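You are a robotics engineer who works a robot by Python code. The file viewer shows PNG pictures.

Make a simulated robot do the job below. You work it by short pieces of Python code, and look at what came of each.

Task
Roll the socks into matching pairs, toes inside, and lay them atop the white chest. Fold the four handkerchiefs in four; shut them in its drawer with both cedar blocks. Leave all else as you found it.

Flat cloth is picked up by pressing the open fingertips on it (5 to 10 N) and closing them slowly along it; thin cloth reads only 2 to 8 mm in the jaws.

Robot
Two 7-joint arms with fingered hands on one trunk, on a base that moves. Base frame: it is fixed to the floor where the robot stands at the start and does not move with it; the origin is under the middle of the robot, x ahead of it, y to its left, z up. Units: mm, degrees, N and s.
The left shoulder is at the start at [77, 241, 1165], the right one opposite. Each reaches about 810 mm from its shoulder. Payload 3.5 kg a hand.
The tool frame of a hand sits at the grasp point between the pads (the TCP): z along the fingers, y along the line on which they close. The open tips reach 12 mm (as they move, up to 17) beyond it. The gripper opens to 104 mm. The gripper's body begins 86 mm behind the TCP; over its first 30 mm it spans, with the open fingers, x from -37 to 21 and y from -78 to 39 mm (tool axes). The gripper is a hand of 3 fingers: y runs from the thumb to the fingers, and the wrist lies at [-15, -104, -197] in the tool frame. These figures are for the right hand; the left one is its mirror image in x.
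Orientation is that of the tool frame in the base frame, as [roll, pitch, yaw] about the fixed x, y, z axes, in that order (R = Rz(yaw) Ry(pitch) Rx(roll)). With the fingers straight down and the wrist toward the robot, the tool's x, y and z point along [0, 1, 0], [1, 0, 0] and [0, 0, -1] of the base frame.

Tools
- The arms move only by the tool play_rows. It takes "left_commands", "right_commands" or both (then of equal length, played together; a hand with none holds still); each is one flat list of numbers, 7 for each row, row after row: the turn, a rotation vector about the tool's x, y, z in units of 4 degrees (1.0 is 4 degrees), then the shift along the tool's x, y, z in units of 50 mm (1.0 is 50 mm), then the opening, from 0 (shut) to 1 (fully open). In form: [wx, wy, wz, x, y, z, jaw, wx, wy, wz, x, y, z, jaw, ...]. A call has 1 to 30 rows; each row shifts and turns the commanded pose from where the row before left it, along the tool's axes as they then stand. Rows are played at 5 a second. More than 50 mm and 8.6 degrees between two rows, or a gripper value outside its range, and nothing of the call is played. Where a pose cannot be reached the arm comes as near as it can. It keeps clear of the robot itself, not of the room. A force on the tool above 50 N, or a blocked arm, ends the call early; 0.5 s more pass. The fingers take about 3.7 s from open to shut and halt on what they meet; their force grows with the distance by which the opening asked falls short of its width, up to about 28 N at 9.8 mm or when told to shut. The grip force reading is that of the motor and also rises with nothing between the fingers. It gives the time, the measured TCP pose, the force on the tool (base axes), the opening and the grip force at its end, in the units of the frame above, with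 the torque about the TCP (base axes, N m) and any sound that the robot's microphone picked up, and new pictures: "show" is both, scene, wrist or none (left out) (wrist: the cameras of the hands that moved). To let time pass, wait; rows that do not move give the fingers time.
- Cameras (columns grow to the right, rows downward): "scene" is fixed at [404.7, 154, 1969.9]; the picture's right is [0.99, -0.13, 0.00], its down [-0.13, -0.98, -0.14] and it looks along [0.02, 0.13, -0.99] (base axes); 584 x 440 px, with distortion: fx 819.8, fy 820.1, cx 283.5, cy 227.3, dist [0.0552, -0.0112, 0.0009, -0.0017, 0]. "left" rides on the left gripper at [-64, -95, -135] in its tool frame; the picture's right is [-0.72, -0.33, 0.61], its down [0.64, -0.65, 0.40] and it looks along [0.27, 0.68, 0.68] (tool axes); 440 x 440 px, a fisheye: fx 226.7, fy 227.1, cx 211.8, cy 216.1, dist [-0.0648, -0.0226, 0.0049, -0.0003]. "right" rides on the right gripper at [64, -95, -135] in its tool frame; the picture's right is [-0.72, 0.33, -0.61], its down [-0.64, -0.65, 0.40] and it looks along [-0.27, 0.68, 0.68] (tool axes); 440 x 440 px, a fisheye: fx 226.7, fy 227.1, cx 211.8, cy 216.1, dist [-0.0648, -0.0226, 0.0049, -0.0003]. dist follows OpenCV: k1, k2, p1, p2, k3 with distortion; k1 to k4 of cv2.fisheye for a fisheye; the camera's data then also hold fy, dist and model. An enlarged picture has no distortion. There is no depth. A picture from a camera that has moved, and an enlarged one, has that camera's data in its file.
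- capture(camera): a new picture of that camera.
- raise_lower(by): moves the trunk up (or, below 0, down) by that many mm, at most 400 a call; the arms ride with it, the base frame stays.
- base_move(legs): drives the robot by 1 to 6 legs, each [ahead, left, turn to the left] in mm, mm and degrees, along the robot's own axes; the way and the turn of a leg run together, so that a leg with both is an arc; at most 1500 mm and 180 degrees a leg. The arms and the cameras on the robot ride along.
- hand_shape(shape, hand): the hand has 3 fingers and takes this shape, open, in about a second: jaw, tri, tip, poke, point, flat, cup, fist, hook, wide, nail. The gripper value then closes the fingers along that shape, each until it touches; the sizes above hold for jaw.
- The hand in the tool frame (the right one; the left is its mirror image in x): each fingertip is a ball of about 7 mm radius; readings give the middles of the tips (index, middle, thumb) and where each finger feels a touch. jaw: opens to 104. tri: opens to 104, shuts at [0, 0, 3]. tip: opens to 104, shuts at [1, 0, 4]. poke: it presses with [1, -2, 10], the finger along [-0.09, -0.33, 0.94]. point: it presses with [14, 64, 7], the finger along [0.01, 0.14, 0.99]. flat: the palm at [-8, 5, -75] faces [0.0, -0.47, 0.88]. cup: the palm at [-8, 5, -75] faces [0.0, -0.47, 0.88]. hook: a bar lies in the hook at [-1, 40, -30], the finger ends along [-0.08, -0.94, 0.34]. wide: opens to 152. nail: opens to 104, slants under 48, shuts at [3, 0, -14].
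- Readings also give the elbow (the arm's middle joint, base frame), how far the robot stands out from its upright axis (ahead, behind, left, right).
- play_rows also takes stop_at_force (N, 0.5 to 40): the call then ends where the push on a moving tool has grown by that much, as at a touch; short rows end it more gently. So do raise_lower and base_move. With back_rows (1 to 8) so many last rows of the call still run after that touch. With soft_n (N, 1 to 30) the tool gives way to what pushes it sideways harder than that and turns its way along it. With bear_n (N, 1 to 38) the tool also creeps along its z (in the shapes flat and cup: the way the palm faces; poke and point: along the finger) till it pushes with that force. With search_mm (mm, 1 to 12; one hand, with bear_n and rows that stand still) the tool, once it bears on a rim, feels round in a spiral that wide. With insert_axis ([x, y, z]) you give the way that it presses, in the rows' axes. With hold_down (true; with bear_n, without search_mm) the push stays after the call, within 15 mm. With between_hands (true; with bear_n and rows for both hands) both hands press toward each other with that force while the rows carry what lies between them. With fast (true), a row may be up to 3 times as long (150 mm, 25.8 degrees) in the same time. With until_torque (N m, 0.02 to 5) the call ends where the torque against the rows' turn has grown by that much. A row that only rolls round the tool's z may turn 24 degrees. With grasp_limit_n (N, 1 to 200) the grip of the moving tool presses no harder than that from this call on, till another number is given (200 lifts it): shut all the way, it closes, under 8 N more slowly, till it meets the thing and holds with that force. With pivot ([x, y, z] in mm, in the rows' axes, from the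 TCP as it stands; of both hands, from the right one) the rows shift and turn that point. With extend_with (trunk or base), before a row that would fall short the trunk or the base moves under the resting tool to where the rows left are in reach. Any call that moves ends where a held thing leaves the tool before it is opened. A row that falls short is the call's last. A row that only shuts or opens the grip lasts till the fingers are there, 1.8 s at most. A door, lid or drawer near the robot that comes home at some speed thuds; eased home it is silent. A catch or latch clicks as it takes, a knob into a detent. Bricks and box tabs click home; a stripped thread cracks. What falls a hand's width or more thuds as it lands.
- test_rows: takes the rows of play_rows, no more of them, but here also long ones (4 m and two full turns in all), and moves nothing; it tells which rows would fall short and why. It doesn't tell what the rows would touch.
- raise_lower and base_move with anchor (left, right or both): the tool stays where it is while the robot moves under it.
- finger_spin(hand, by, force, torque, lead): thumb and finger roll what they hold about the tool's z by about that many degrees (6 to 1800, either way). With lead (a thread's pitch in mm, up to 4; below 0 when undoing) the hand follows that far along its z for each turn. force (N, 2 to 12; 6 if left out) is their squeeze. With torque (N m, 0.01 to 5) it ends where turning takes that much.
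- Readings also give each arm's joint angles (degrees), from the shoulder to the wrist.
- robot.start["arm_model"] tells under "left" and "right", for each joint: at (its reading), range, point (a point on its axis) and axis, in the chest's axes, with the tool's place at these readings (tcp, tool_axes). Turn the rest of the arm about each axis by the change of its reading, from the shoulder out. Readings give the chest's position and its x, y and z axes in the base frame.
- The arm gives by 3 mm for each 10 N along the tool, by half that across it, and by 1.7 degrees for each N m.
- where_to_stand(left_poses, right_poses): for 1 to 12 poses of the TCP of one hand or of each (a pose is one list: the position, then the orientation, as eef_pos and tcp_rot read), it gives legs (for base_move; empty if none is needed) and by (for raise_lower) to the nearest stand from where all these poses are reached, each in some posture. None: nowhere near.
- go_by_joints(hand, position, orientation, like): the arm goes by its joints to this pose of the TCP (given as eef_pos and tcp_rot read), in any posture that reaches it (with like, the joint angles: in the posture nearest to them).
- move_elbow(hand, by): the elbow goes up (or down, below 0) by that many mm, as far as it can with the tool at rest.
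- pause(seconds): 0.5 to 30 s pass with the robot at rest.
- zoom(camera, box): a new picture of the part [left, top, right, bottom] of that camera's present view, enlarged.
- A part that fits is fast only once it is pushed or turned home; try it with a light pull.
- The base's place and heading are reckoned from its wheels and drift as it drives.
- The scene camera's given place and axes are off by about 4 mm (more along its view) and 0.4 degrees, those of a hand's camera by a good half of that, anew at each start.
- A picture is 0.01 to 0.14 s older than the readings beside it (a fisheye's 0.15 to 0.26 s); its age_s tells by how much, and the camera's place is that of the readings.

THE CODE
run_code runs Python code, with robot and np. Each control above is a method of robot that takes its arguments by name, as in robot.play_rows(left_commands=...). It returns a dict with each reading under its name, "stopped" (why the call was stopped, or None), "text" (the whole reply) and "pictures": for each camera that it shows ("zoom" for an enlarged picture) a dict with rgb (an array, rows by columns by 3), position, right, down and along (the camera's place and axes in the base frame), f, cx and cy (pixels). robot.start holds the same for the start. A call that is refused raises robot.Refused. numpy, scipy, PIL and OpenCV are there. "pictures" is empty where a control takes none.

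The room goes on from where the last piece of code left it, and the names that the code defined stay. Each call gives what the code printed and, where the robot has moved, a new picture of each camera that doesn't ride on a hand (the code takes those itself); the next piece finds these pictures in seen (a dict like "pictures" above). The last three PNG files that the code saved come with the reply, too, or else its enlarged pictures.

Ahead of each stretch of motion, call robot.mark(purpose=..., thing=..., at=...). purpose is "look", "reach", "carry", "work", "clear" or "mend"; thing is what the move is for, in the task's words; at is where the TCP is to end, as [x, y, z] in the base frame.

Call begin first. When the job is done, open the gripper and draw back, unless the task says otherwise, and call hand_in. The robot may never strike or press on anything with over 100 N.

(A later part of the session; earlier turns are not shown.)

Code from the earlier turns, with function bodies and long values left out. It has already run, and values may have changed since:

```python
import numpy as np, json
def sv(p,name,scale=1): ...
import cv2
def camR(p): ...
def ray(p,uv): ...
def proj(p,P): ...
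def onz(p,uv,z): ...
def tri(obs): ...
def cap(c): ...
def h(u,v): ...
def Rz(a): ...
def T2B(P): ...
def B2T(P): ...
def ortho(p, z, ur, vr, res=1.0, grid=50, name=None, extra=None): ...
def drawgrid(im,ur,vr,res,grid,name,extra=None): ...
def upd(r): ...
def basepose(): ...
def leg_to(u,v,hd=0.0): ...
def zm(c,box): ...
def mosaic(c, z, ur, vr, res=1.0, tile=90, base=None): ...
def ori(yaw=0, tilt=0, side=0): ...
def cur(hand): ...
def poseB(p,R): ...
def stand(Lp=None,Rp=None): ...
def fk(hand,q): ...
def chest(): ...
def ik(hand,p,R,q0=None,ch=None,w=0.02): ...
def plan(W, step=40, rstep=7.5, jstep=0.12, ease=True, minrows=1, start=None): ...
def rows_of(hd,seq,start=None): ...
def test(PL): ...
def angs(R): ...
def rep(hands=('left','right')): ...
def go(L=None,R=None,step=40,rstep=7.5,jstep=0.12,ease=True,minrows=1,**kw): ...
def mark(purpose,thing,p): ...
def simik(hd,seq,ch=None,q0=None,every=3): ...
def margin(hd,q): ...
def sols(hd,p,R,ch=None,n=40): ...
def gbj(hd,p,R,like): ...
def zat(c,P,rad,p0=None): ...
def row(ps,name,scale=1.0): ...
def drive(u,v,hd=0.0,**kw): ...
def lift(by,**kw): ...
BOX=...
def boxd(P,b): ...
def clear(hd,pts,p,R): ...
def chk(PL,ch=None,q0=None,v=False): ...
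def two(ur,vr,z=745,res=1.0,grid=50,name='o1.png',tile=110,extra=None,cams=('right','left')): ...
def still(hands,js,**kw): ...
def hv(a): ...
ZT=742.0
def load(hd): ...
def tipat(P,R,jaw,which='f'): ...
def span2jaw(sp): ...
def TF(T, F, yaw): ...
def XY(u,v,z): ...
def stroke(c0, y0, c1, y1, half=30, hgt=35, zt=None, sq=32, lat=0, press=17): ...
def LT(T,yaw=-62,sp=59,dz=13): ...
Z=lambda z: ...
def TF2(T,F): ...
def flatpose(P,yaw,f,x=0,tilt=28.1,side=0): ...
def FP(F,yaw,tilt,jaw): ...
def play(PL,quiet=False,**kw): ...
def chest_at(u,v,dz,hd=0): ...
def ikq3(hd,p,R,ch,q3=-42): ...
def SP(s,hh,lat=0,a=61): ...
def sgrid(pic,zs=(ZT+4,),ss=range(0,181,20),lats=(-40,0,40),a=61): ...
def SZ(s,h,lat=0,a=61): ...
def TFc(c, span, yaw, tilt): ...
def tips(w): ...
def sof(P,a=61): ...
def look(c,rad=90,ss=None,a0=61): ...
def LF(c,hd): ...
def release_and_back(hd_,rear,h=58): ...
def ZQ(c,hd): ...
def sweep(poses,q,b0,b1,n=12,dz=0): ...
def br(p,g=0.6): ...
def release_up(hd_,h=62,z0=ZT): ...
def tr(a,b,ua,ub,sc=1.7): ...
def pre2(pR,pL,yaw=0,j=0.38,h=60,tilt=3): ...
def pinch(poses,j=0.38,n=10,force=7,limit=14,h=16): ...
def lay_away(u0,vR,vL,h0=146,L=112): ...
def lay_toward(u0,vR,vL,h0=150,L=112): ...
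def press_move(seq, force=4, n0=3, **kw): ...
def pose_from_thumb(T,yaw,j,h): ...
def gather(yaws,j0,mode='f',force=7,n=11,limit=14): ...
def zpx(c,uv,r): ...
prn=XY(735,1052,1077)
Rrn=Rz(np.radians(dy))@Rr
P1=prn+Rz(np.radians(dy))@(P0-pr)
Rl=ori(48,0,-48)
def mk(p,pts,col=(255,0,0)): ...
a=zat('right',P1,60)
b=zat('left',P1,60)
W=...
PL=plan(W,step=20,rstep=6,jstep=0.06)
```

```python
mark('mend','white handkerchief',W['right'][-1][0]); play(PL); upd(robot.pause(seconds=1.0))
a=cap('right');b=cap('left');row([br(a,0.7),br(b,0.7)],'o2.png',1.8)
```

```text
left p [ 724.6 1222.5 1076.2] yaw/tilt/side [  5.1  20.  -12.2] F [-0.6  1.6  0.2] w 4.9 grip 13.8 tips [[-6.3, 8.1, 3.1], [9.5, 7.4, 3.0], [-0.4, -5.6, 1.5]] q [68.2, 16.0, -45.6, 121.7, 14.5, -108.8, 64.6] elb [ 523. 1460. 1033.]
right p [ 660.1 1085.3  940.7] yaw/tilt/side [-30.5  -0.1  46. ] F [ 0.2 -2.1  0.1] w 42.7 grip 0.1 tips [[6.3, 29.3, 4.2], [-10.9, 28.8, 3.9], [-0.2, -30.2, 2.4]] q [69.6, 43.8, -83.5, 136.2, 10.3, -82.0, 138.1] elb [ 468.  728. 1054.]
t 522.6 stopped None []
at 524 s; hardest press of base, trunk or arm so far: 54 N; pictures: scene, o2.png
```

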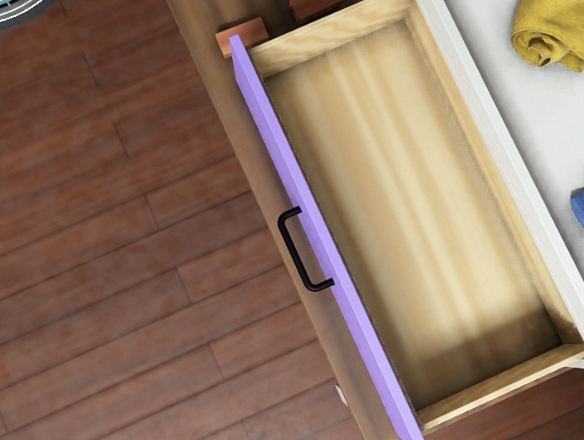

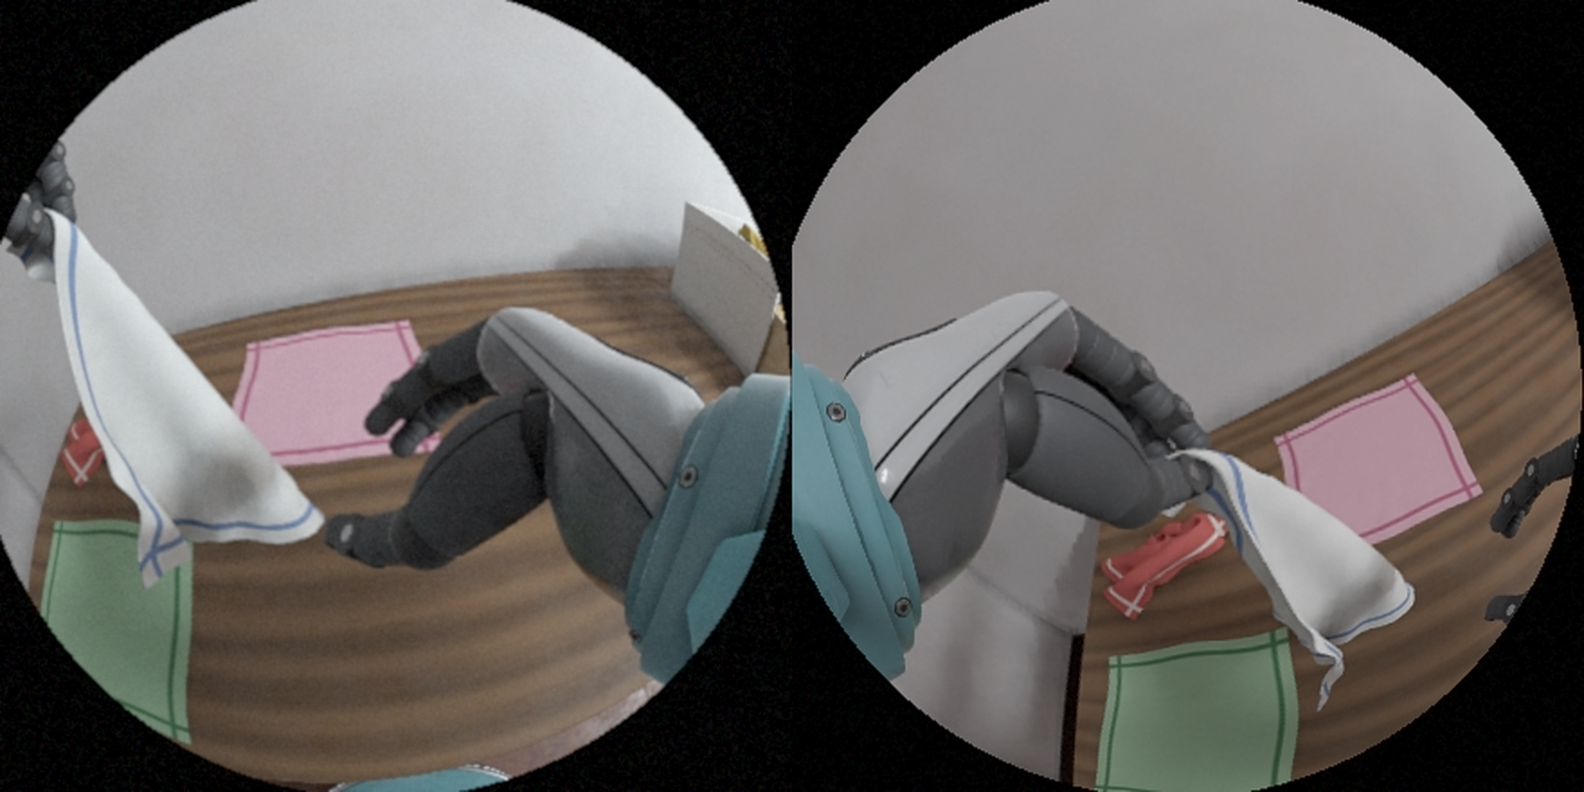

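```python
print(tr(a,b,(147,588),(1320,710),1.8))
a=zpx('right',(95,295),42); b=zpx('left',(292,365),42); row([br(a,0.8),br(b,0.8)],'o2.png',1.7); print(B2T(a['position']),B2T(b['position']))
```

```text
(array([ 632., 1226.,  894.]), array([1.2, 1.2]))
[ 552.06 1088.29 1080.8 ] [ 593.12 1167.65 1183.4 ]
at 526 s; hardest press of base, trunk or arm so far: 54 N; pictures: o2.png
```

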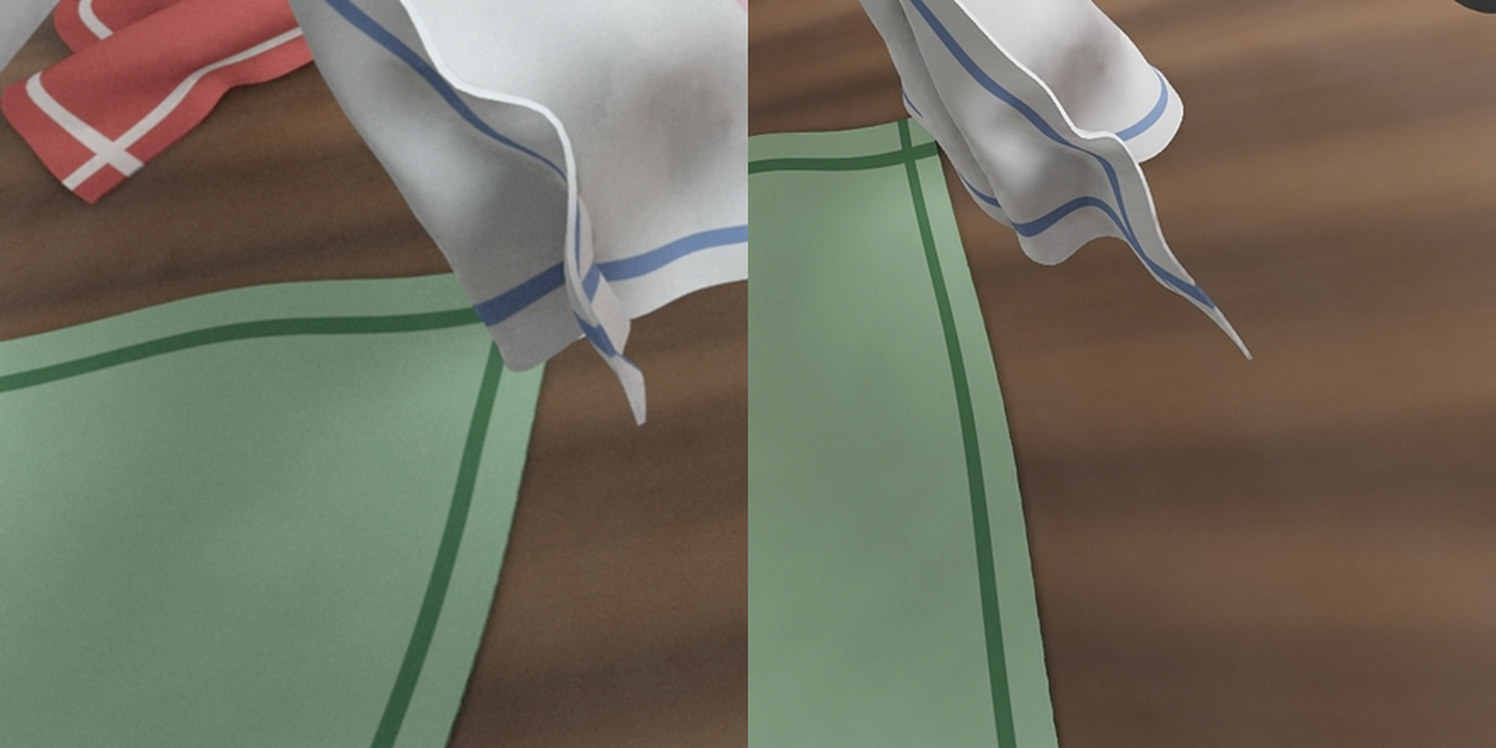

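```python
upd(robot.pause(seconds=3.0))
a=zpx('right',(105,305),42); b=zpx('left',(302,365),42); row([br(a,0.8),br(b,0.8)],'o2.png',1.7)
```

```text
at 531 s; hardest press of base, trunk or arm so far: 54 N; pictures: scene, o2.png
```

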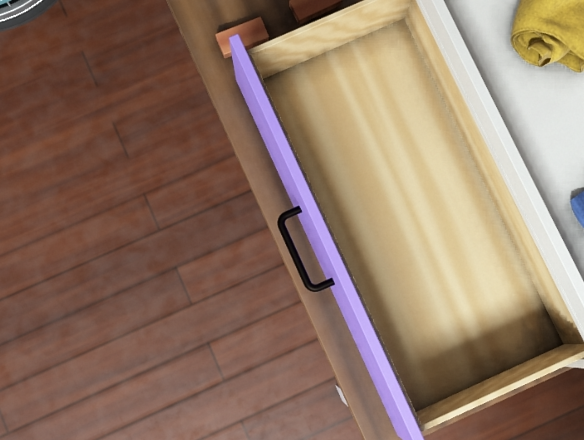

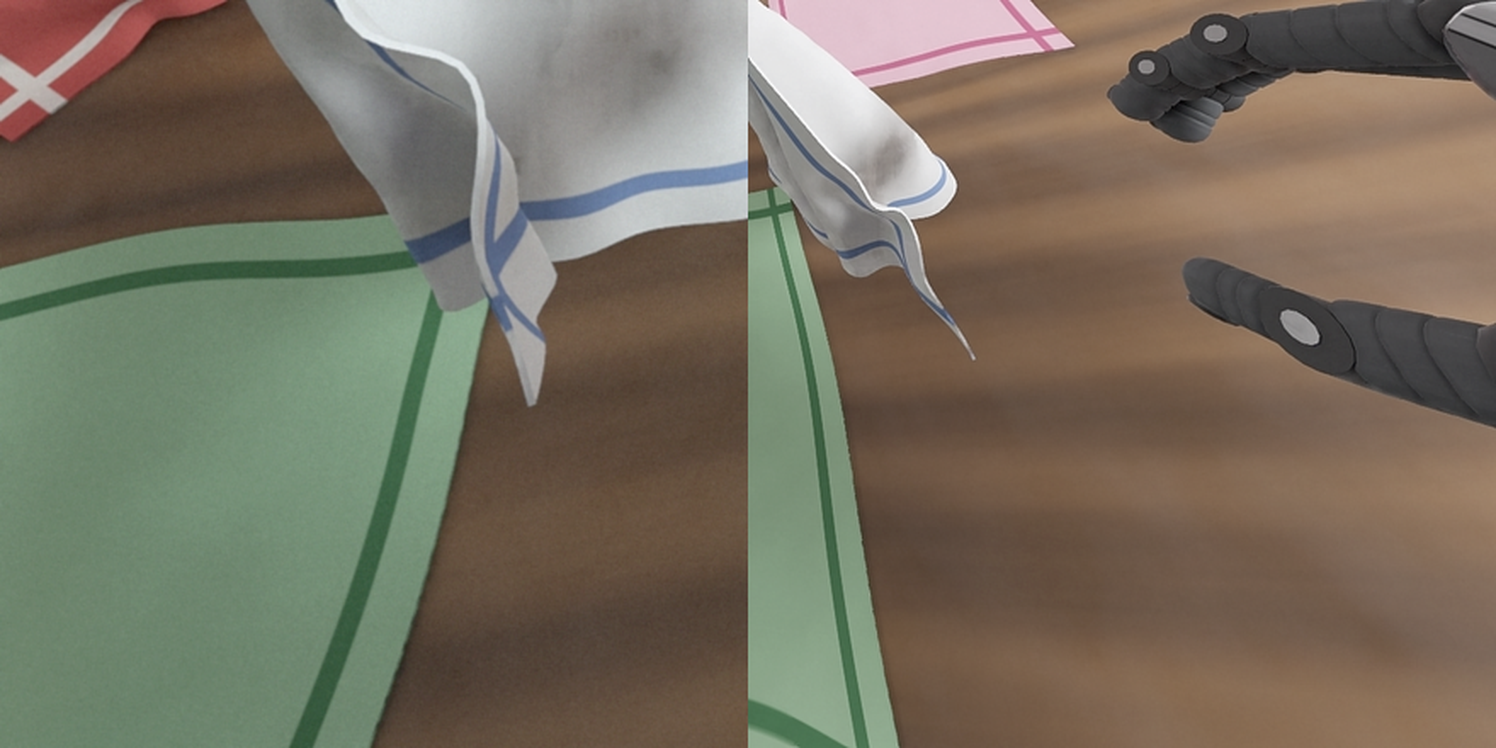

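```python
tip=tr(a,b,(531,406),(974,360)); cr=tr(a,b,(497,287),(925,303)); print(tip,cr)
d=(cr[0]-tip[0]); d/=np.linalg.norm(d); P1=tip[0]+28*d; print(P1)
Rr=ori(-42,0,48)
W={'right':[(P1-Rr[:,2]*85,ori(-38,0,47),0.42),(P1-Rr[:,2]*48,Rr,0.42)]}
Wf={'right':W['right']+[(P1,Rr,0.3)]}
PL=plan(Wf,step=18,rstep=5,jstep=0.06); chk(PL); print(test(PL).split('\n')[0])
```

```text
(array([ 633., 1182.,  894.]), array([0.2, 0.2])) (array([ 652., 1190.,  900.]), array([1.1, 1.1]))
[ 657.78 1192.43  901.82]
right rows 11 ikerr 0.0 jmargin 3 clear ('hand-table', 179, 10) q [  65.   14.  -90.  118.   -2. -102.  150.] elb [ 507.  869. 1001.]
every row is in reach
at 531 s; hardest press of base, trunk or arm so far: 54 N; pictures: scene
```

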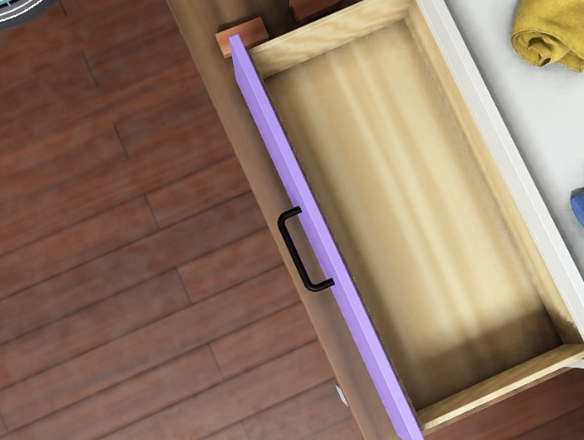

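```python
PL=plan(W,step=18,rstep=5,jstep=0.06); mark('mend','white handkerchief',P1); play(PL)
a=zat('right',P1,55); b=zat('left',P1,55); row([mk(br(a,0.7),[P1]),mk(br(b,0.7),[P1])],'o2.png',1.7)
```

```text
right p [ 633.4 1166.1  933.4] yaw/tilt/side [-41.6  -0.   48.1] F [ 0.1 -2.5  0.7] w 42.7 grip 0.1 tips [[6.3, 29.3, 4.2], [-10.9, 28.8, 3.9], [-0.2, -30.2, 2.4]] q [66.0, 18.5, -88.0, 129.3, 0.0, -108.2, 148.1] elb [ 507.  848. 1008.]
t 533.4 stopped None []
at 533 s; hardest press of base, trunk or arm so far: 54 N; pictures: scene, o2.png
```

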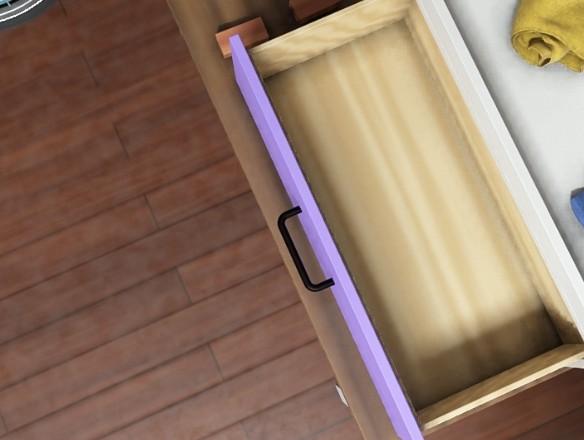

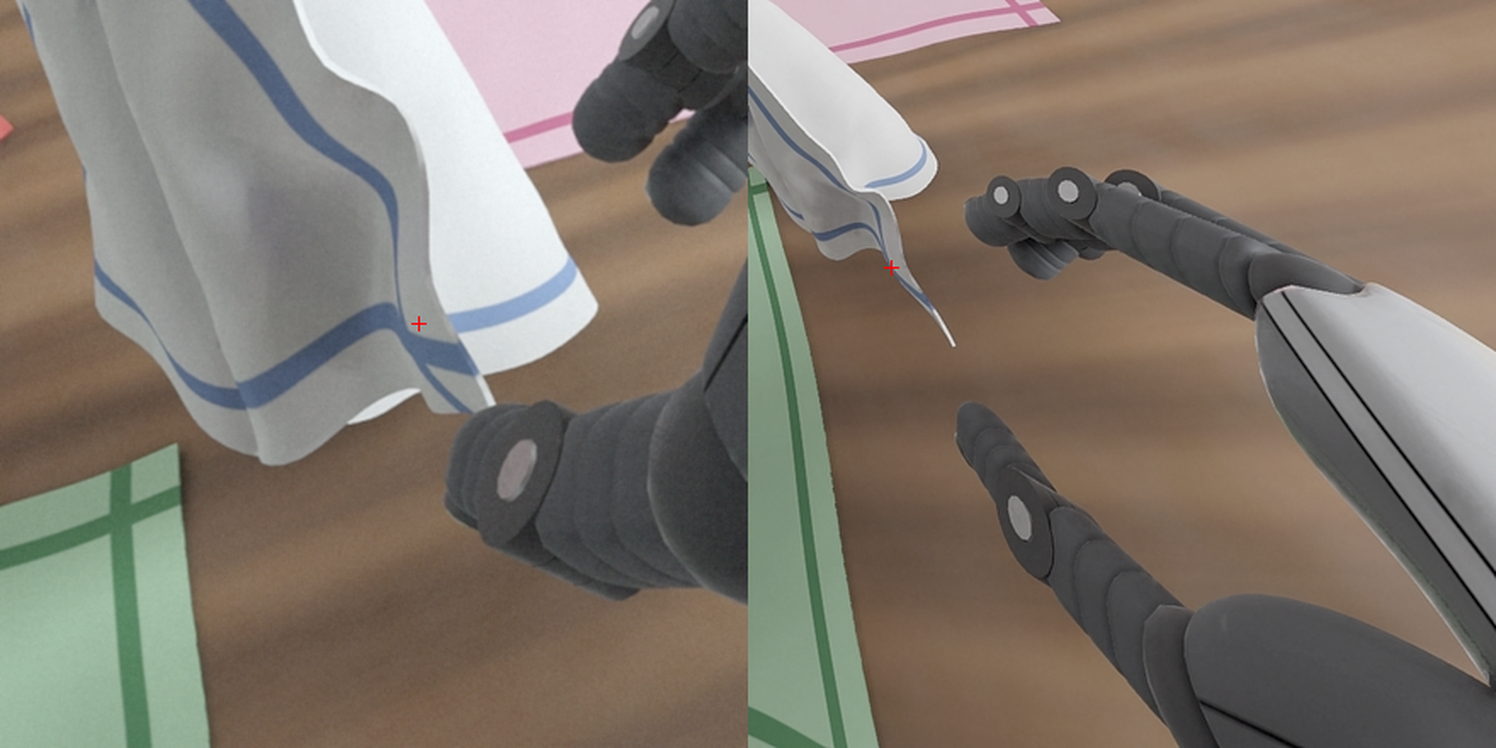

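```python
mark('mend','white handkerchief',P1)
W={'right':[(P1-Rr[:,2]*15,Rr,0.40),(P1-Rr[:,2]*1+[0,0,-2],Rr,0.28),(None,None,0.0)]}
PL=plan(W,step=14,jstep=0.05); PL['right']+=[PL['right'][-1]]*2; play(PL,grasp_limit_n=14)
W={'right':[(XY(650,1110,925),ori(-20,3,32),0),(XY(640,1045,975),ori(10,7,14),0),(XY(630,1012,1010),ori(30,10,0),0)],
   'left':[(XY(700,1222,1062),ori(-5,18,-9),0),(XY(660,1222,1035),ori(-18,14,-4),0),(XY(630,1222,1010),ori(-30,10,0),0)]}
PL=plan(W,step=16,rstep=6); chk(PL); print(test(PL).split('\n')[0])
print([round(np.linalg.norm(a_[0]-b_[0])) for a_,b_ in zip(PL['left'],PL['right'])])
```

```text
right p [ 657.3 1191.5  901.2] yaw/tilt/side [-42.1  -0.   48.1] F [-0.1 -2.5  0.8] w 7.3 grip 14.1 tips [[5.0, 8.8, 3.4], [-11.2, 7.6, 1.4], [0.2, -3.9, 1.3]] q [64.8, 14.6, -89.9, 118.4, -2.0, -101.6, 149.7] elb [ 506.  868. 1000.]
t 538.0 stopped None []
right rows 18 ikerr 0.0 jmargin 6 clear ('hand-table', 181, 0) q [100.  61. -87. 138.  56. -62.  56.] elb [ 429.  666. 1173.]
left rows 18 ikerr 0.0 jmargin 7 clear ('fore-table', 210, 17) q [ 60.  27. -44. 135.  40. -99.  41.] elb [ 487. 1519. 1010.]
every row is in reach
[189, 188, 187, 186, 185, 184, 184, 183, 183, 183, 184, 186, 190, 194, 198, 202, 206, 210]
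at 538 s; hardest press of base, trunk or arm so far: 54 N; pictures: scene
```

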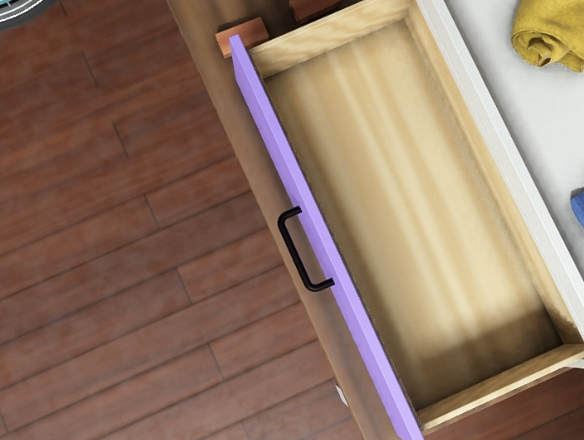

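```python
for hd in W: W[hd][-1][0][0]=622
PL=plan(W,step=16,rstep=6); mark('work','white handkerchief',W['right'][-1][0]); play(PL); upd(robot.pause(seconds=0.6))
a=cap('right');b=cap('left');row([br(a,0.8),br(b,0.8)],'o2.png',1.8)
```

```text
right p [ 621.8 1013.  1009.2] yaw/tilt/side [30.1 10.1  0.1] F [0.6 0.8 0.5] w 6.6 grip 13.4 tips [[5.9, 8.6, 3.3], [-10.8, 7.0, 2.5], [0.2, -3.9, 1.3]] q [100.4, 61.8, -87.3, 140.1, 55.4, -62.2, 57.4] elb [ 427.  664. 1174.]
left p [ 622.4 1222.4 1009.9] yaw/tilt/side [-30.1  10.1   0. ] F [0.1 0.2 0.1] w 4.9 grip 14.6 tips [[-6.3, 8.1, 3.1], [9.5, 7.4, 3.0], [0.0, -4.9, 1.6]] q [60.0, 27.9, -44.4, 136.4, 39.8, -99.5, 42.6] elb [ 486. 1521. 1010.]
t 542.1 stopped None []
at 543 s; hardest press of base, trunk or arm so far: 54 N; pictures: scene, o2.png
```

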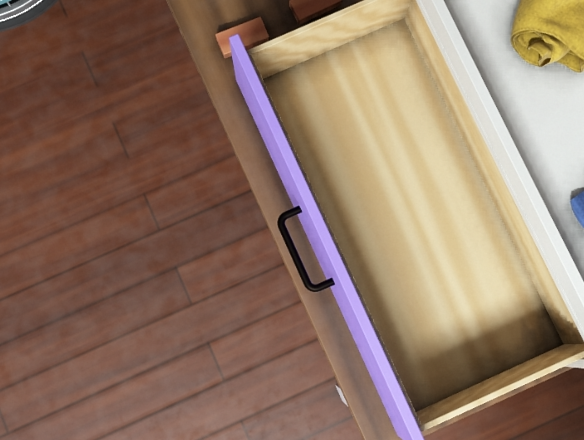

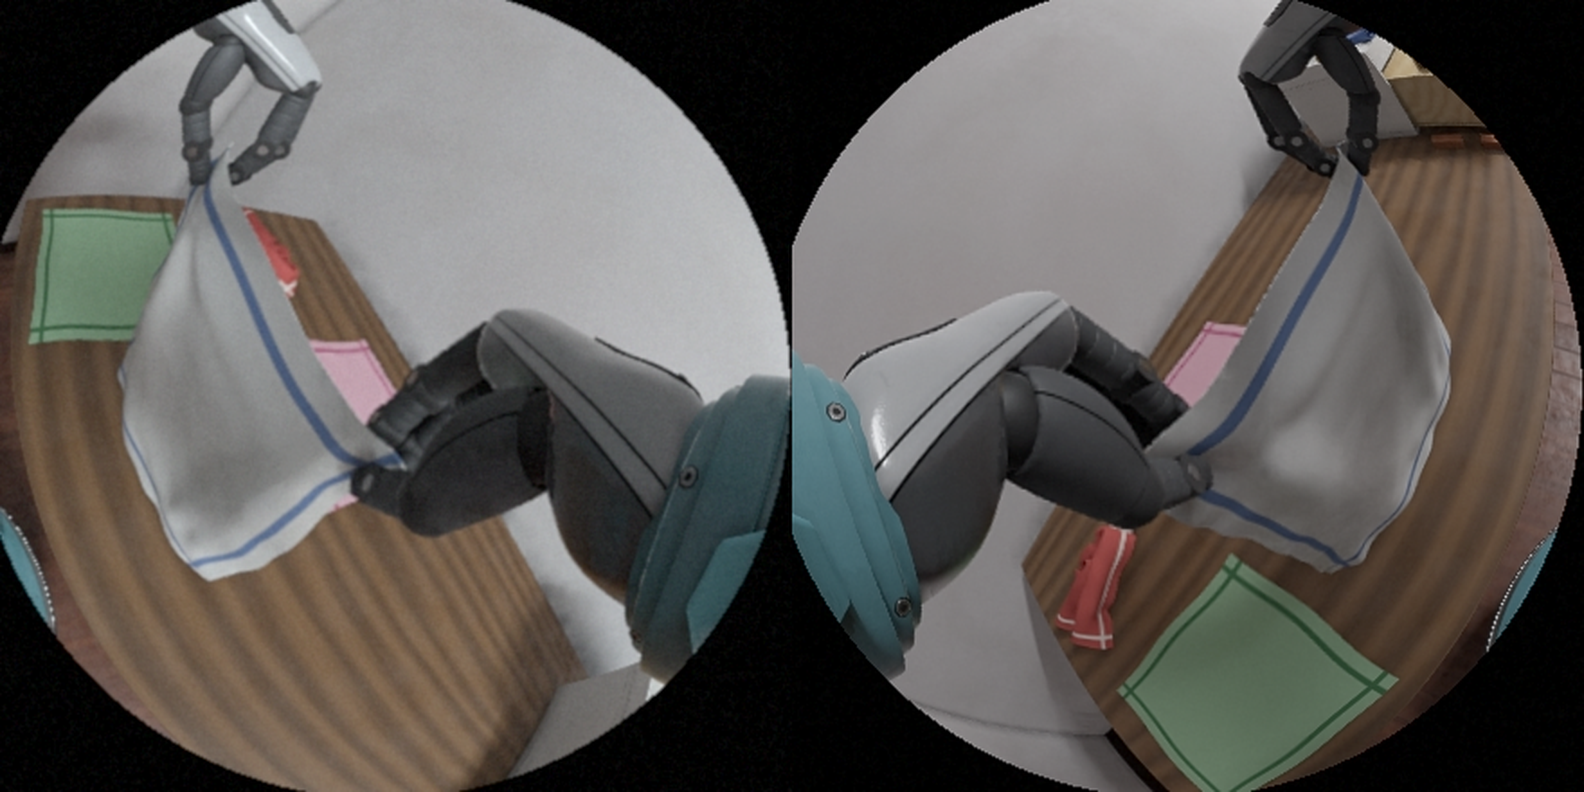

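```python
a=zpx('right',(105,262),62); b=zpx('left',(330,255),66); row([br(a,0.8),br(b,0.8)],'o2.png',1.7); print(B2T(a['position']),B2T(b['position']))
```

```text
[ 488.47 1010.19 1125.7 ] [ 488.33 1224.85 1127.7 ]
at 544 s; hardest press of base, trunk or arm so far: 54 N; pictures: o2.png
```

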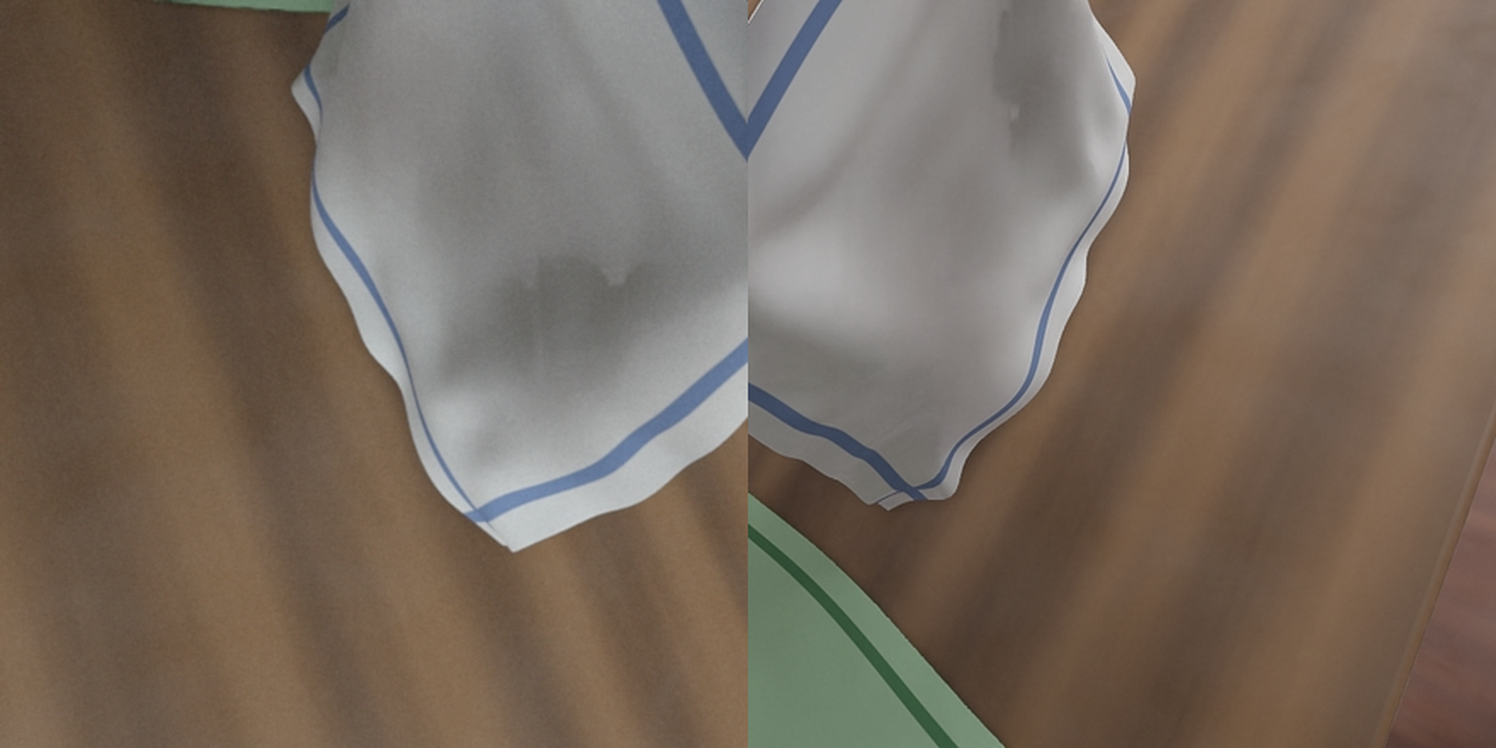

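```python
print(tr(a,b,(514,552),(1137,82)),tr(a,b,(291,90),(888,510)))
def both(pts,vR,vL,j=0):
    return {'right':[(XY(u,vR,ZT+h),ori(y,t),j) for u,h,y,t in pts],'left':[(XY(u,vL,ZT+h),ori(-y,t),j) for u,h,y,t in pts]}
W=both([(634,252,30,10),(668,228,30,8),(730,174,28,4),(796,116,26,0)],1011,1223)
PL=plan(W,step=17,rstep=6); chk(PL); print(test(PL).split('\n')[0])
mark('work','white handkerchief',W['right'][-1][0]); play(PL)
two((560,860),(950,1290),z=744,res=0.5)
```

```text
(array([607., 998., 803.]), array([1.6, 1.6])) (array([ 642., 1241.,  736.]), array([10.1, 10.1]))
right rows 16 ikerr 0.0 jmargin 5 clear ('hand-table', 168, 15) q [ 89.  36. -96.  85.  62. -45.  35.] elb [ 514.  761. 1118.]
left rows 16 ikerr 0.0 jmargin 9 clear ('hand-table', 168, 15) q [ 61.  17. -51.  81.  36. -70.  21.] elb [ 503. 1464. 1001.]
every row is in reach
right p [ 796.2 1010.1  858.3] yaw/tilt/side [26.1 -0.3  0. ] F [0.2 0.7 0.7] w 6.6 grip 14.0 tips [[5.9, 8.6, 3.3], [-10.8, 7.0, 2.5], [0.2, -3.9, 1.3]] q [89.4, 36.3, -96.4, 85.4, 62.7, -45.0, 34.5] elb [ 515.  761. 1120.]
left p [ 795.5 1222.4  857.7] yaw/tilt/side [-26.1  -0.   -0.1] F [0.2 0.2 0.4] w 5.2 grip 14.1 tips [[-6.3, 8.1, 3.1], [9.5, 7.4, 3.0], [0.0, -4.9, 1.6]] q [60.8, 16.8, -50.8, 81.5, 36.2, -70.5, 20.1] elb [ 503. 1463.  999.]
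t 547.6 stopped None []
at 548 s; hardest press of base, trunk or arm so far: 54 N; pictures: scene, o1.png
```

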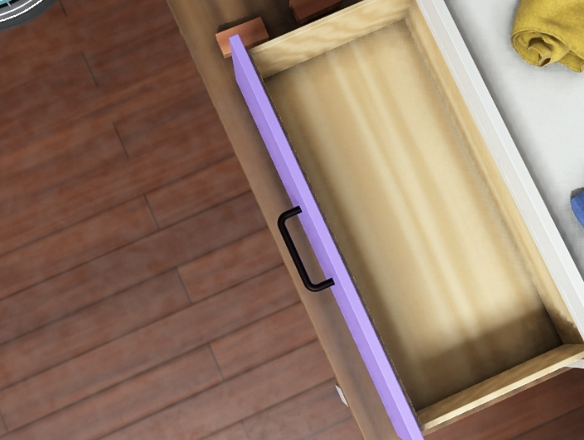

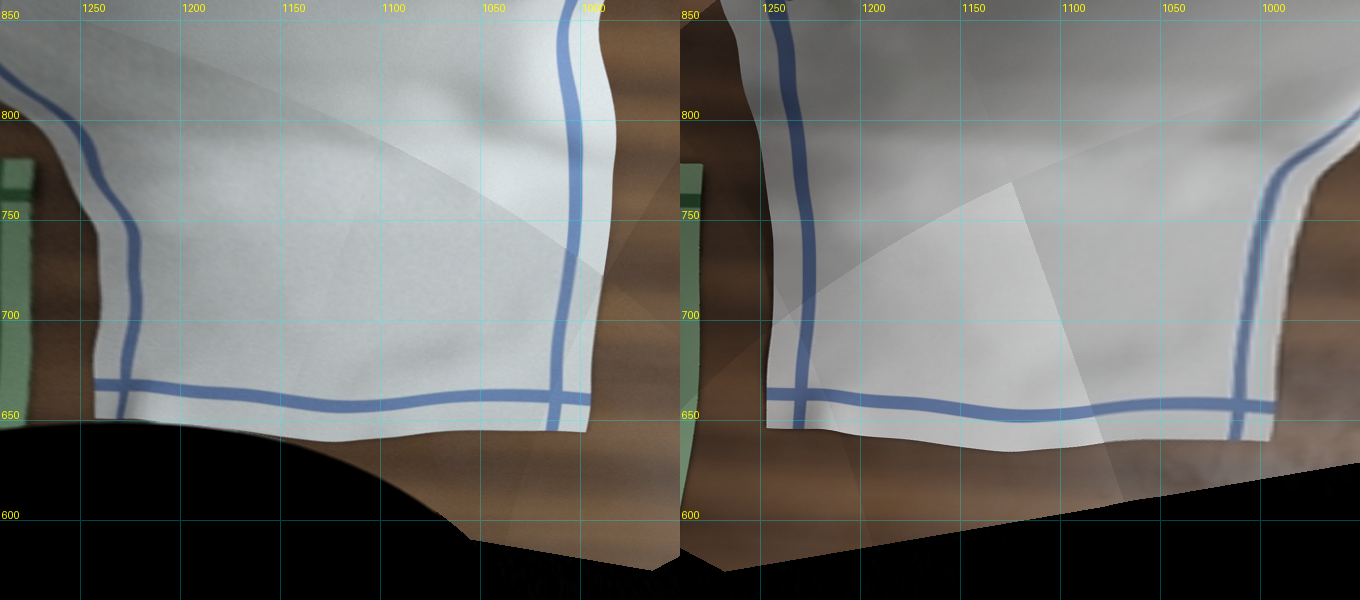

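```python
pts=[(772,112,27,5),(736,92,29,15),(701,58,32,27),(672,18,35,36)]
W={'right':[(XY(u-2,1012+k,ZT+h),ori(y,t),0) for k,(u,h,y,t) in enumerate(pts)],'left':[(XY(u+2,1223.5+0.5*k,ZT+h),ori(-y,t),0) for k,(u,h,y,t) in enumerate(pts)]}
PL=plan(W,step=15,rstep=6); chk(PL); print(test(PL).split('\n')[0])
mark('work','white handkerchief',W['right'][-1][0]); play(PL)
a=zat('right',XY(690,1030,ZT+5),75);b=zat('left',XY(690,1210,ZT+5),75);row([br(a,0.9),br(b,0.9)],'o2.png',1.6)
two((600,840),(950,1290),z=745,res=0.5)
```

```text
right rows 13 ikerr 0.0 jmargin 33 clear ('hand-table', 36, 12) q [ 20.  47. -51. 104. -39. -11.  81.] elb [318. 712. 952.]
left rows 13 ikerr 0.0 jmargin 36 clear ('hand-table', 36, 12) q [ 15.  30. -42. 103.  -3. -16.  30.] elb [ 307. 1531.  900.]
every row is in reach
right p [ 670.5 1015.4  759.5] yaw/tilt/side [35.  36.1 -0.2] F [ 0.3 -0.8  1.3] w 6.6 grip 13.9 tips [[5.9, 8.6, 3.3], [-10.8, 7.0, 2.5], [0.2, -3.9, 1.3]] q [22.1, 47.8, -54.2, 103.9, -46.9, -12.0, 89.5] elb [325. 709. 958.]
left p [ 674.2 1225.8  760.5] yaw/tilt/side [-35.1  36.1   0.1] F [-0.5  1.3 -0.1] w 4.2 grip 13.9 tips [[-7.2, 9.1, 3.6], [9.5, 7.4, 3.0], [-1.2, -3.9, 0.8]] q [15.3, 30.6, -43.0, 103.0, -5.1, -15.6, 32.9] elb [ 310. 1534.  902.]
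t 551.0 stopped None []
at 554 s; hardest press of base, trunk or arm so far: 54 N; pictures: scene, o2.png, o1.png
```

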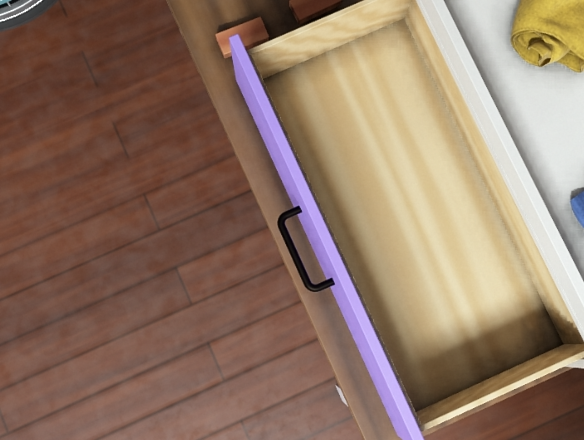

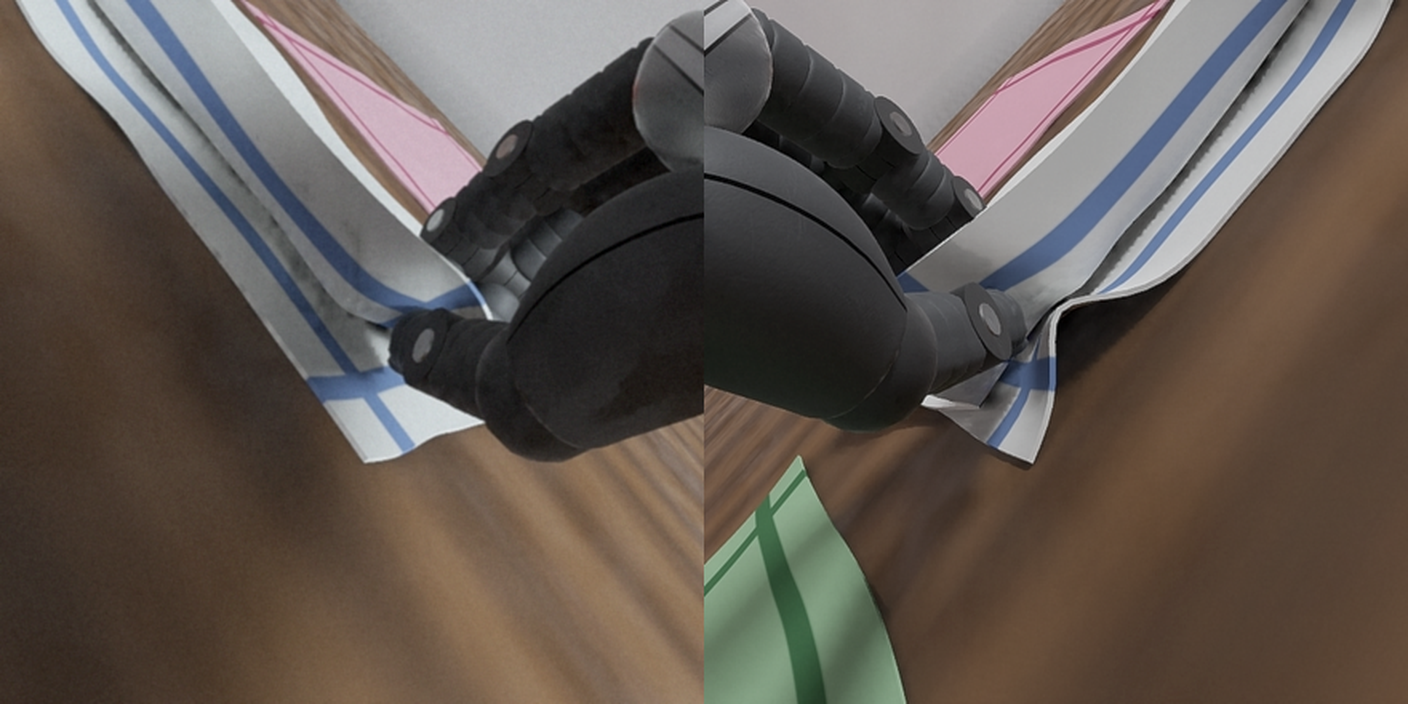

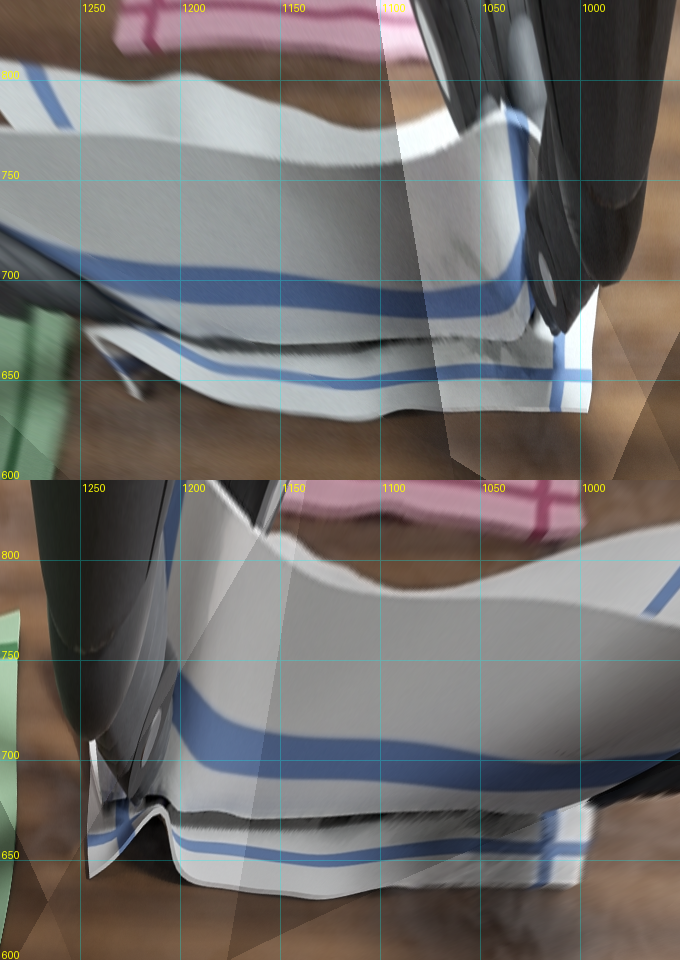

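```python
W={}
for hd,s in (('right',1),('left',-1)):
    p,R=cur(hd)
    W[hd]=[(p+[-12,-6*s,2],R,0.15),(p+[-30,-14*s,9],ori(35*s,32),0.3),(p+[-36,-18*s,45],ori(32*s,20),0.35),(p+[-20,-18*s,85],ori(30*s,5),0.45)]
PL=plan(W,step=12,rstep=6,jstep=0.05); chk(PL)
mark('clear','white handkerchief',W['right'][-1][0]); play(PL)
two((600,840),(950,1290),z=745,res=0.42)
```

```text
right rows 15 ikerr 0.0 jmargin 18 clear ('hand-table', 36, 0) q [ 68.  57. -83. 124.  35. -52.  50.] elb [ 423.  680. 1074.]
left rows 15 ikerr 0.0 jmargin 20 clear ('hand-table', 37, 0) q [ 39.  32. -47. 121.  26. -75.  29.] elb [ 409. 1538.  946.]
right p [650.1 996.8 844. ] yaw/tilt/side [29.8  5.1  0. ] F [0.5 0.3 0.3] w 46.5 grip 0.0 tips [[6.1, 29.7, 3.9], [-10.5, 30.8, 3.9], [0.4, -30.9, 2.6]] q [71.5, 57.1, -87.1, 124.0, 33.9, -51.2, 52.1] elb [ 427.  679. 1083.]
left p [ 654.5 1243.7  845.6] yaw/tilt/side [-30.1   5.   -0.1] F [-0.4  0.5  0.3] w 46.9 grip 0.0 tips [[-5.7, 29.9, 4.1], [11.1, 31.4, 4.5], [2.0, -31.3, 3.4]] q [39.8, 32.6, -48.5, 120.8, 26.7, -74.7, 30.2] elb [ 411. 1541.  949.]
t 557.1 stopped None []
at 557 s; hardest press of base, trunk or arm so far: 54 N; pictures: scene, o1.png
```

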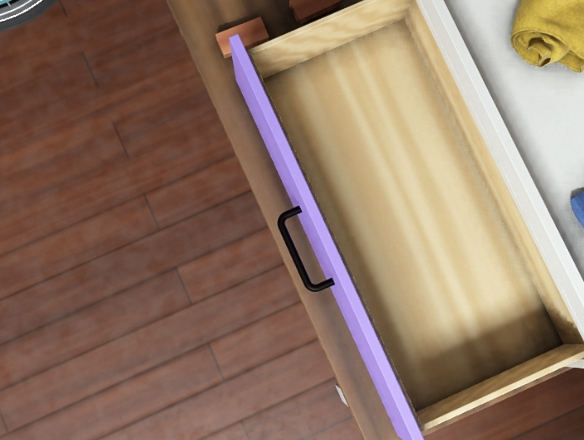

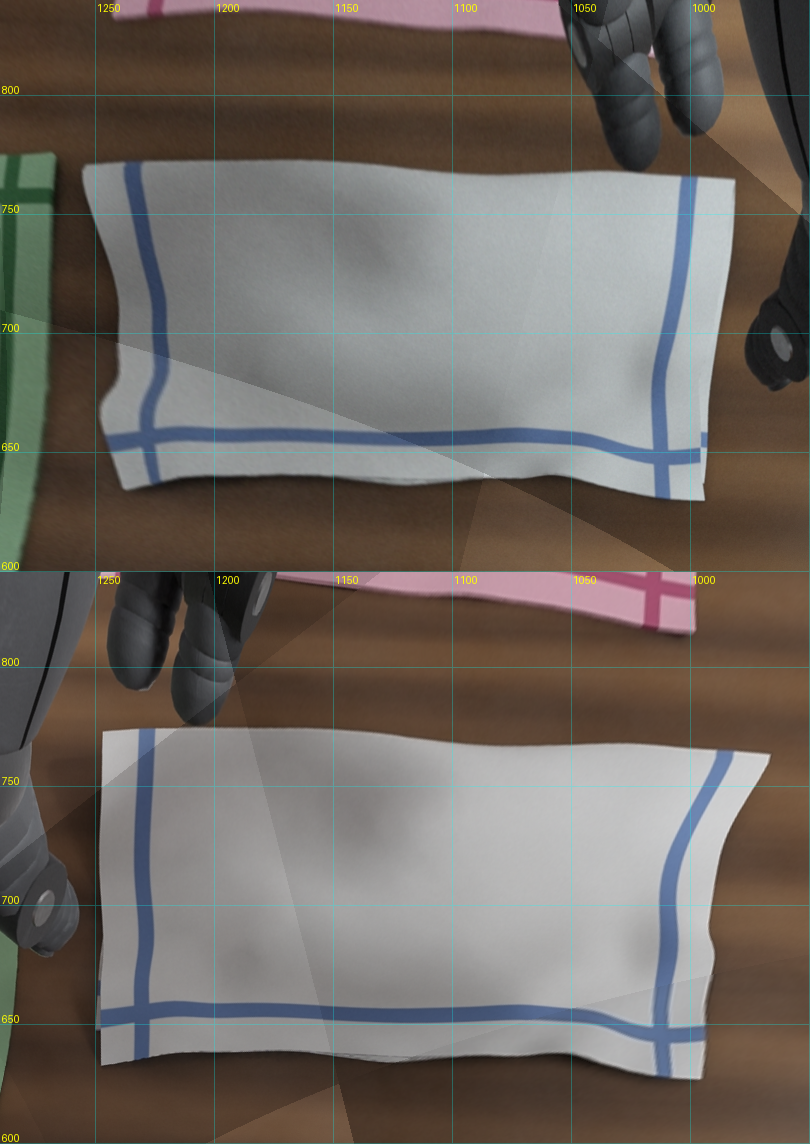

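```python
def mid2(far,c,sep=90,h=15,j=0.55,lean=0,z0=ZT,hd0=0,side=0):
    # both hands on a ridge along heading hd0 through c; lean>0: bodies lean to the left
    out={}
    for hd,s in (('right',1),('left',-1)):
        k=1 if hd==far else -1
        out[hd]=(XY(c[0],c[1],z0+h)+k*sep/2*hv(hd0),ori(hd0+90*s,-lean*s,-side*s),j)
    return out
def WP(lst): return {hd:[x[hd] for x in lst] for hd in ('right','left')}
c=(700,1120)
for far in ('right','left'):
    W=WP([mid2(far,c,h=70),mid2(far,c,h=15),mid2(far,c,h=15,j=0),mid2(far,c,h=280,j=0)])
    PL=plan(W,step=45,rstep=8,jstep=0.2); print(far); q=chk(PL); print(test(PL).split('\n')[0])
    s=-1 if far=='right' else 1; v0=385 if far=='right' else -115
    for bu,bv in ((200,v0+s*60),(240,v0+s*60)):
        P=WP([mid2(far,(685,v0),h=260,j=0,z0=766),mid2(far,(685,v0),h=100,j=0,z0=766),mid2(far,(685,v0+s*105),h=20,j=0,z0=766,lean=s*22)])
        BOX_=BOX.pop('drawer'); chk(P,chest_at(bu,bv,0),q0=q); BOX['drawer']=BOX_
```

```text
right
right rows 21 ikerr 0.0 jmargin 24 clear ('hand-table', 67, 10) q [ 98.  21. -77.  68. 109. -74. -44.] elb [ 551.  837. 1167.]
left rows 21 ikerr 0.0 jmargin 25 clear ('hand-table', 67, 10) q [ 78.  11. -51.  91.  80. -88. -20.] elb [ 546. 1432. 1078.]
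every row is in reach
right rows 3 ikerr 0.0 jmargin 32 clear ('fore2-chest', -30, 2) q [ 61.  25. -66.  63. 117. -56. -82.] elb [507. -21. 997.]
left rows 3 ikerr 0.0 jmargin 22 clear ('cam-front', 25, 2) q [ 63.   2. -70.  78.  56. -83. -23.] elb [526. 551. 992.]
right rows 3 ikerr 0.0 jmargin 37 clear ('fore2-chest', -30, 2) q [ 57.  32. -68.  77. 114. -50. -75.] elb [525. -52. 992.]
left rows 3 ikerr 0.0 jmargin 23 clear ('cam-front', 25, 2) q [ 59.   5. -72.  89.  53. -86. -16.] elb [556. 563. 978.]
left
right rows 21 ikerr 0.0 jmargin 22 clear ('hand-table', 67, 10) q [100.  33. -82.  97. 108. -65. -27.] elb [ 528.  778. 1177.]
left rows 21 ikerr 0.0 jmargin 18 clear ('hand-table', 67, 10) q [ 85.   2. -48.  59.  80. -88. -41.] elb [ 557. 1386. 1114.]
every row is in reach
right rows 3 ikerr 0.0 jmargin 27 clear ('cam-front', 25, 2) q [  85.    4. -102.   78.   82.  -61.  -14.] elb [ 569. -288. 1085.]
left rows 3 ikerr 0.0 jmargin 25 clear ('fore2-chest', -30, 2) q [ 49.  16. -37.  63.  91. -71. -78.] elb [482. 254. 953.]
right rows 3 ikerr 0.0 jmargin 27 clear ('cam-front', 25, 2) q [  84.    6. -102.   89.   76.  -61.   -4.] elb [ 608. -299. 1081.]
left rows 3 ikerr 0.0 jmargin 25 clear ('fore-front', -35, 2) q [ 42.  22. -38.  77.  90. -68. -71.] elb [492. 280. 936.]
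at 557 s; hardest press of base, trunk or arm so far: 54 N; pictures: scene
```

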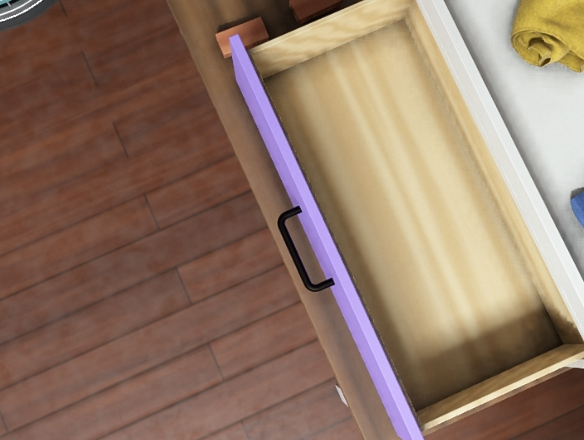

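```python
c=(700,1120)
w0=mid2('right',c,h=75); w0={'right':(w0['right'][0]+[-8,-55,0],ori(70,0),0.55),'left':(w0['left'][0]+[0,55,0],ori(-70,0),0.55)}
W=WP([w0,mid2('right',c,h=42),mid2('right',c,h=16)])
PL=plan(W,step=20,rstep=7,jstep=0.06); chk(PL); print(test(PL).split('\n')[0])
mark('reach','white handkerchief',W['right'][-1][0]); play(PL)
gather({'right':90,'left':-90},0.55,mode='c',n=12)
a=zat('right',XY(710,1120,ZT+10),80);b=zat('left',XY(680,1120,ZT+10),80);row([br(a,0.8),br(b,0.8)],'o2.png',1.7)
```

```text
right rows 12 ikerr 0.0 jmargin 24 clear ('hand-table', 68, 11) q [ 73.  12. -82.  48. 105. -56. -69.] elb [ 530.  879. 1039.]
left rows 12 ikerr 0.0 jmargin 25 clear ('hand-table', 68, 11) q [ 54.  11. -62.  75.  68. -63. -43.] elb [ 483. 1432.  966.]
every row is in reach
right p [ 745.  1119.3  757.7] yaw/tilt/side [89.8 -0.1  0.2] F [0.7 0.9 0.4] w 55.6 grip 0.1 tips [[5.3, 35.2, 4.4], [-10.6, 34.4, 4.3], [0.5, -35.6, 2.9]] q [73.9, 12.5, -84.7, 47.8, 107.5, -55.1, -69.1] elb [ 532.  878. 1043.]
left p [ 654.8 1119.2  757.3] yaw/tilt/side [-89.8  -0.2  -0.1] F [-0.4  0.3  0.5] w 56.0 grip 0.0 tips [[-6.2, 34.4, 4.0], [11.0, 36.1, 4.2], [0.0, -36.1, 2.6]] q [55.2, 11.6, -63.2, 75.2, 69.2, -62.7, -42.9] elb [ 485. 1433.  969.]
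t 560.0 stopped None []
right p [ 744.9 1120.7  752.2] yaw/tilt/side [89.8 -0.   0.1] F [ 0.8 -0.6  7.9] w 12.9 grip 13.9 tips [[4.8, 10.9, 2.7], [-11.2, 12.2, 2.8], [1.3, -2.9, -0.1]] q [73.2, 11.5, -84.2, 45.9, 107.6, -55.1, -70.5] elb [ 531.  884. 1039.]
left p [ 655.8 1118.4  752.7] yaw/tilt/side [-89.8   0.1   0.1] F [ 1.2 -0.8  7.1] w 12.9 grip 14.3 tips [[-5.9, 10.4, 2.9], [11.5, 11.8, 2.2], [-1.0, -5.9, -0.1]] q [54.8, 11.2, -63.1, 74.1, 69.2, -61.9, -43.9] elb [ 484. 1431.  968.]
t 564.0 stopped None []
at 564 s; hardest press of base, trunk or arm so far: 54 N; pictures: scene, o2.png
```

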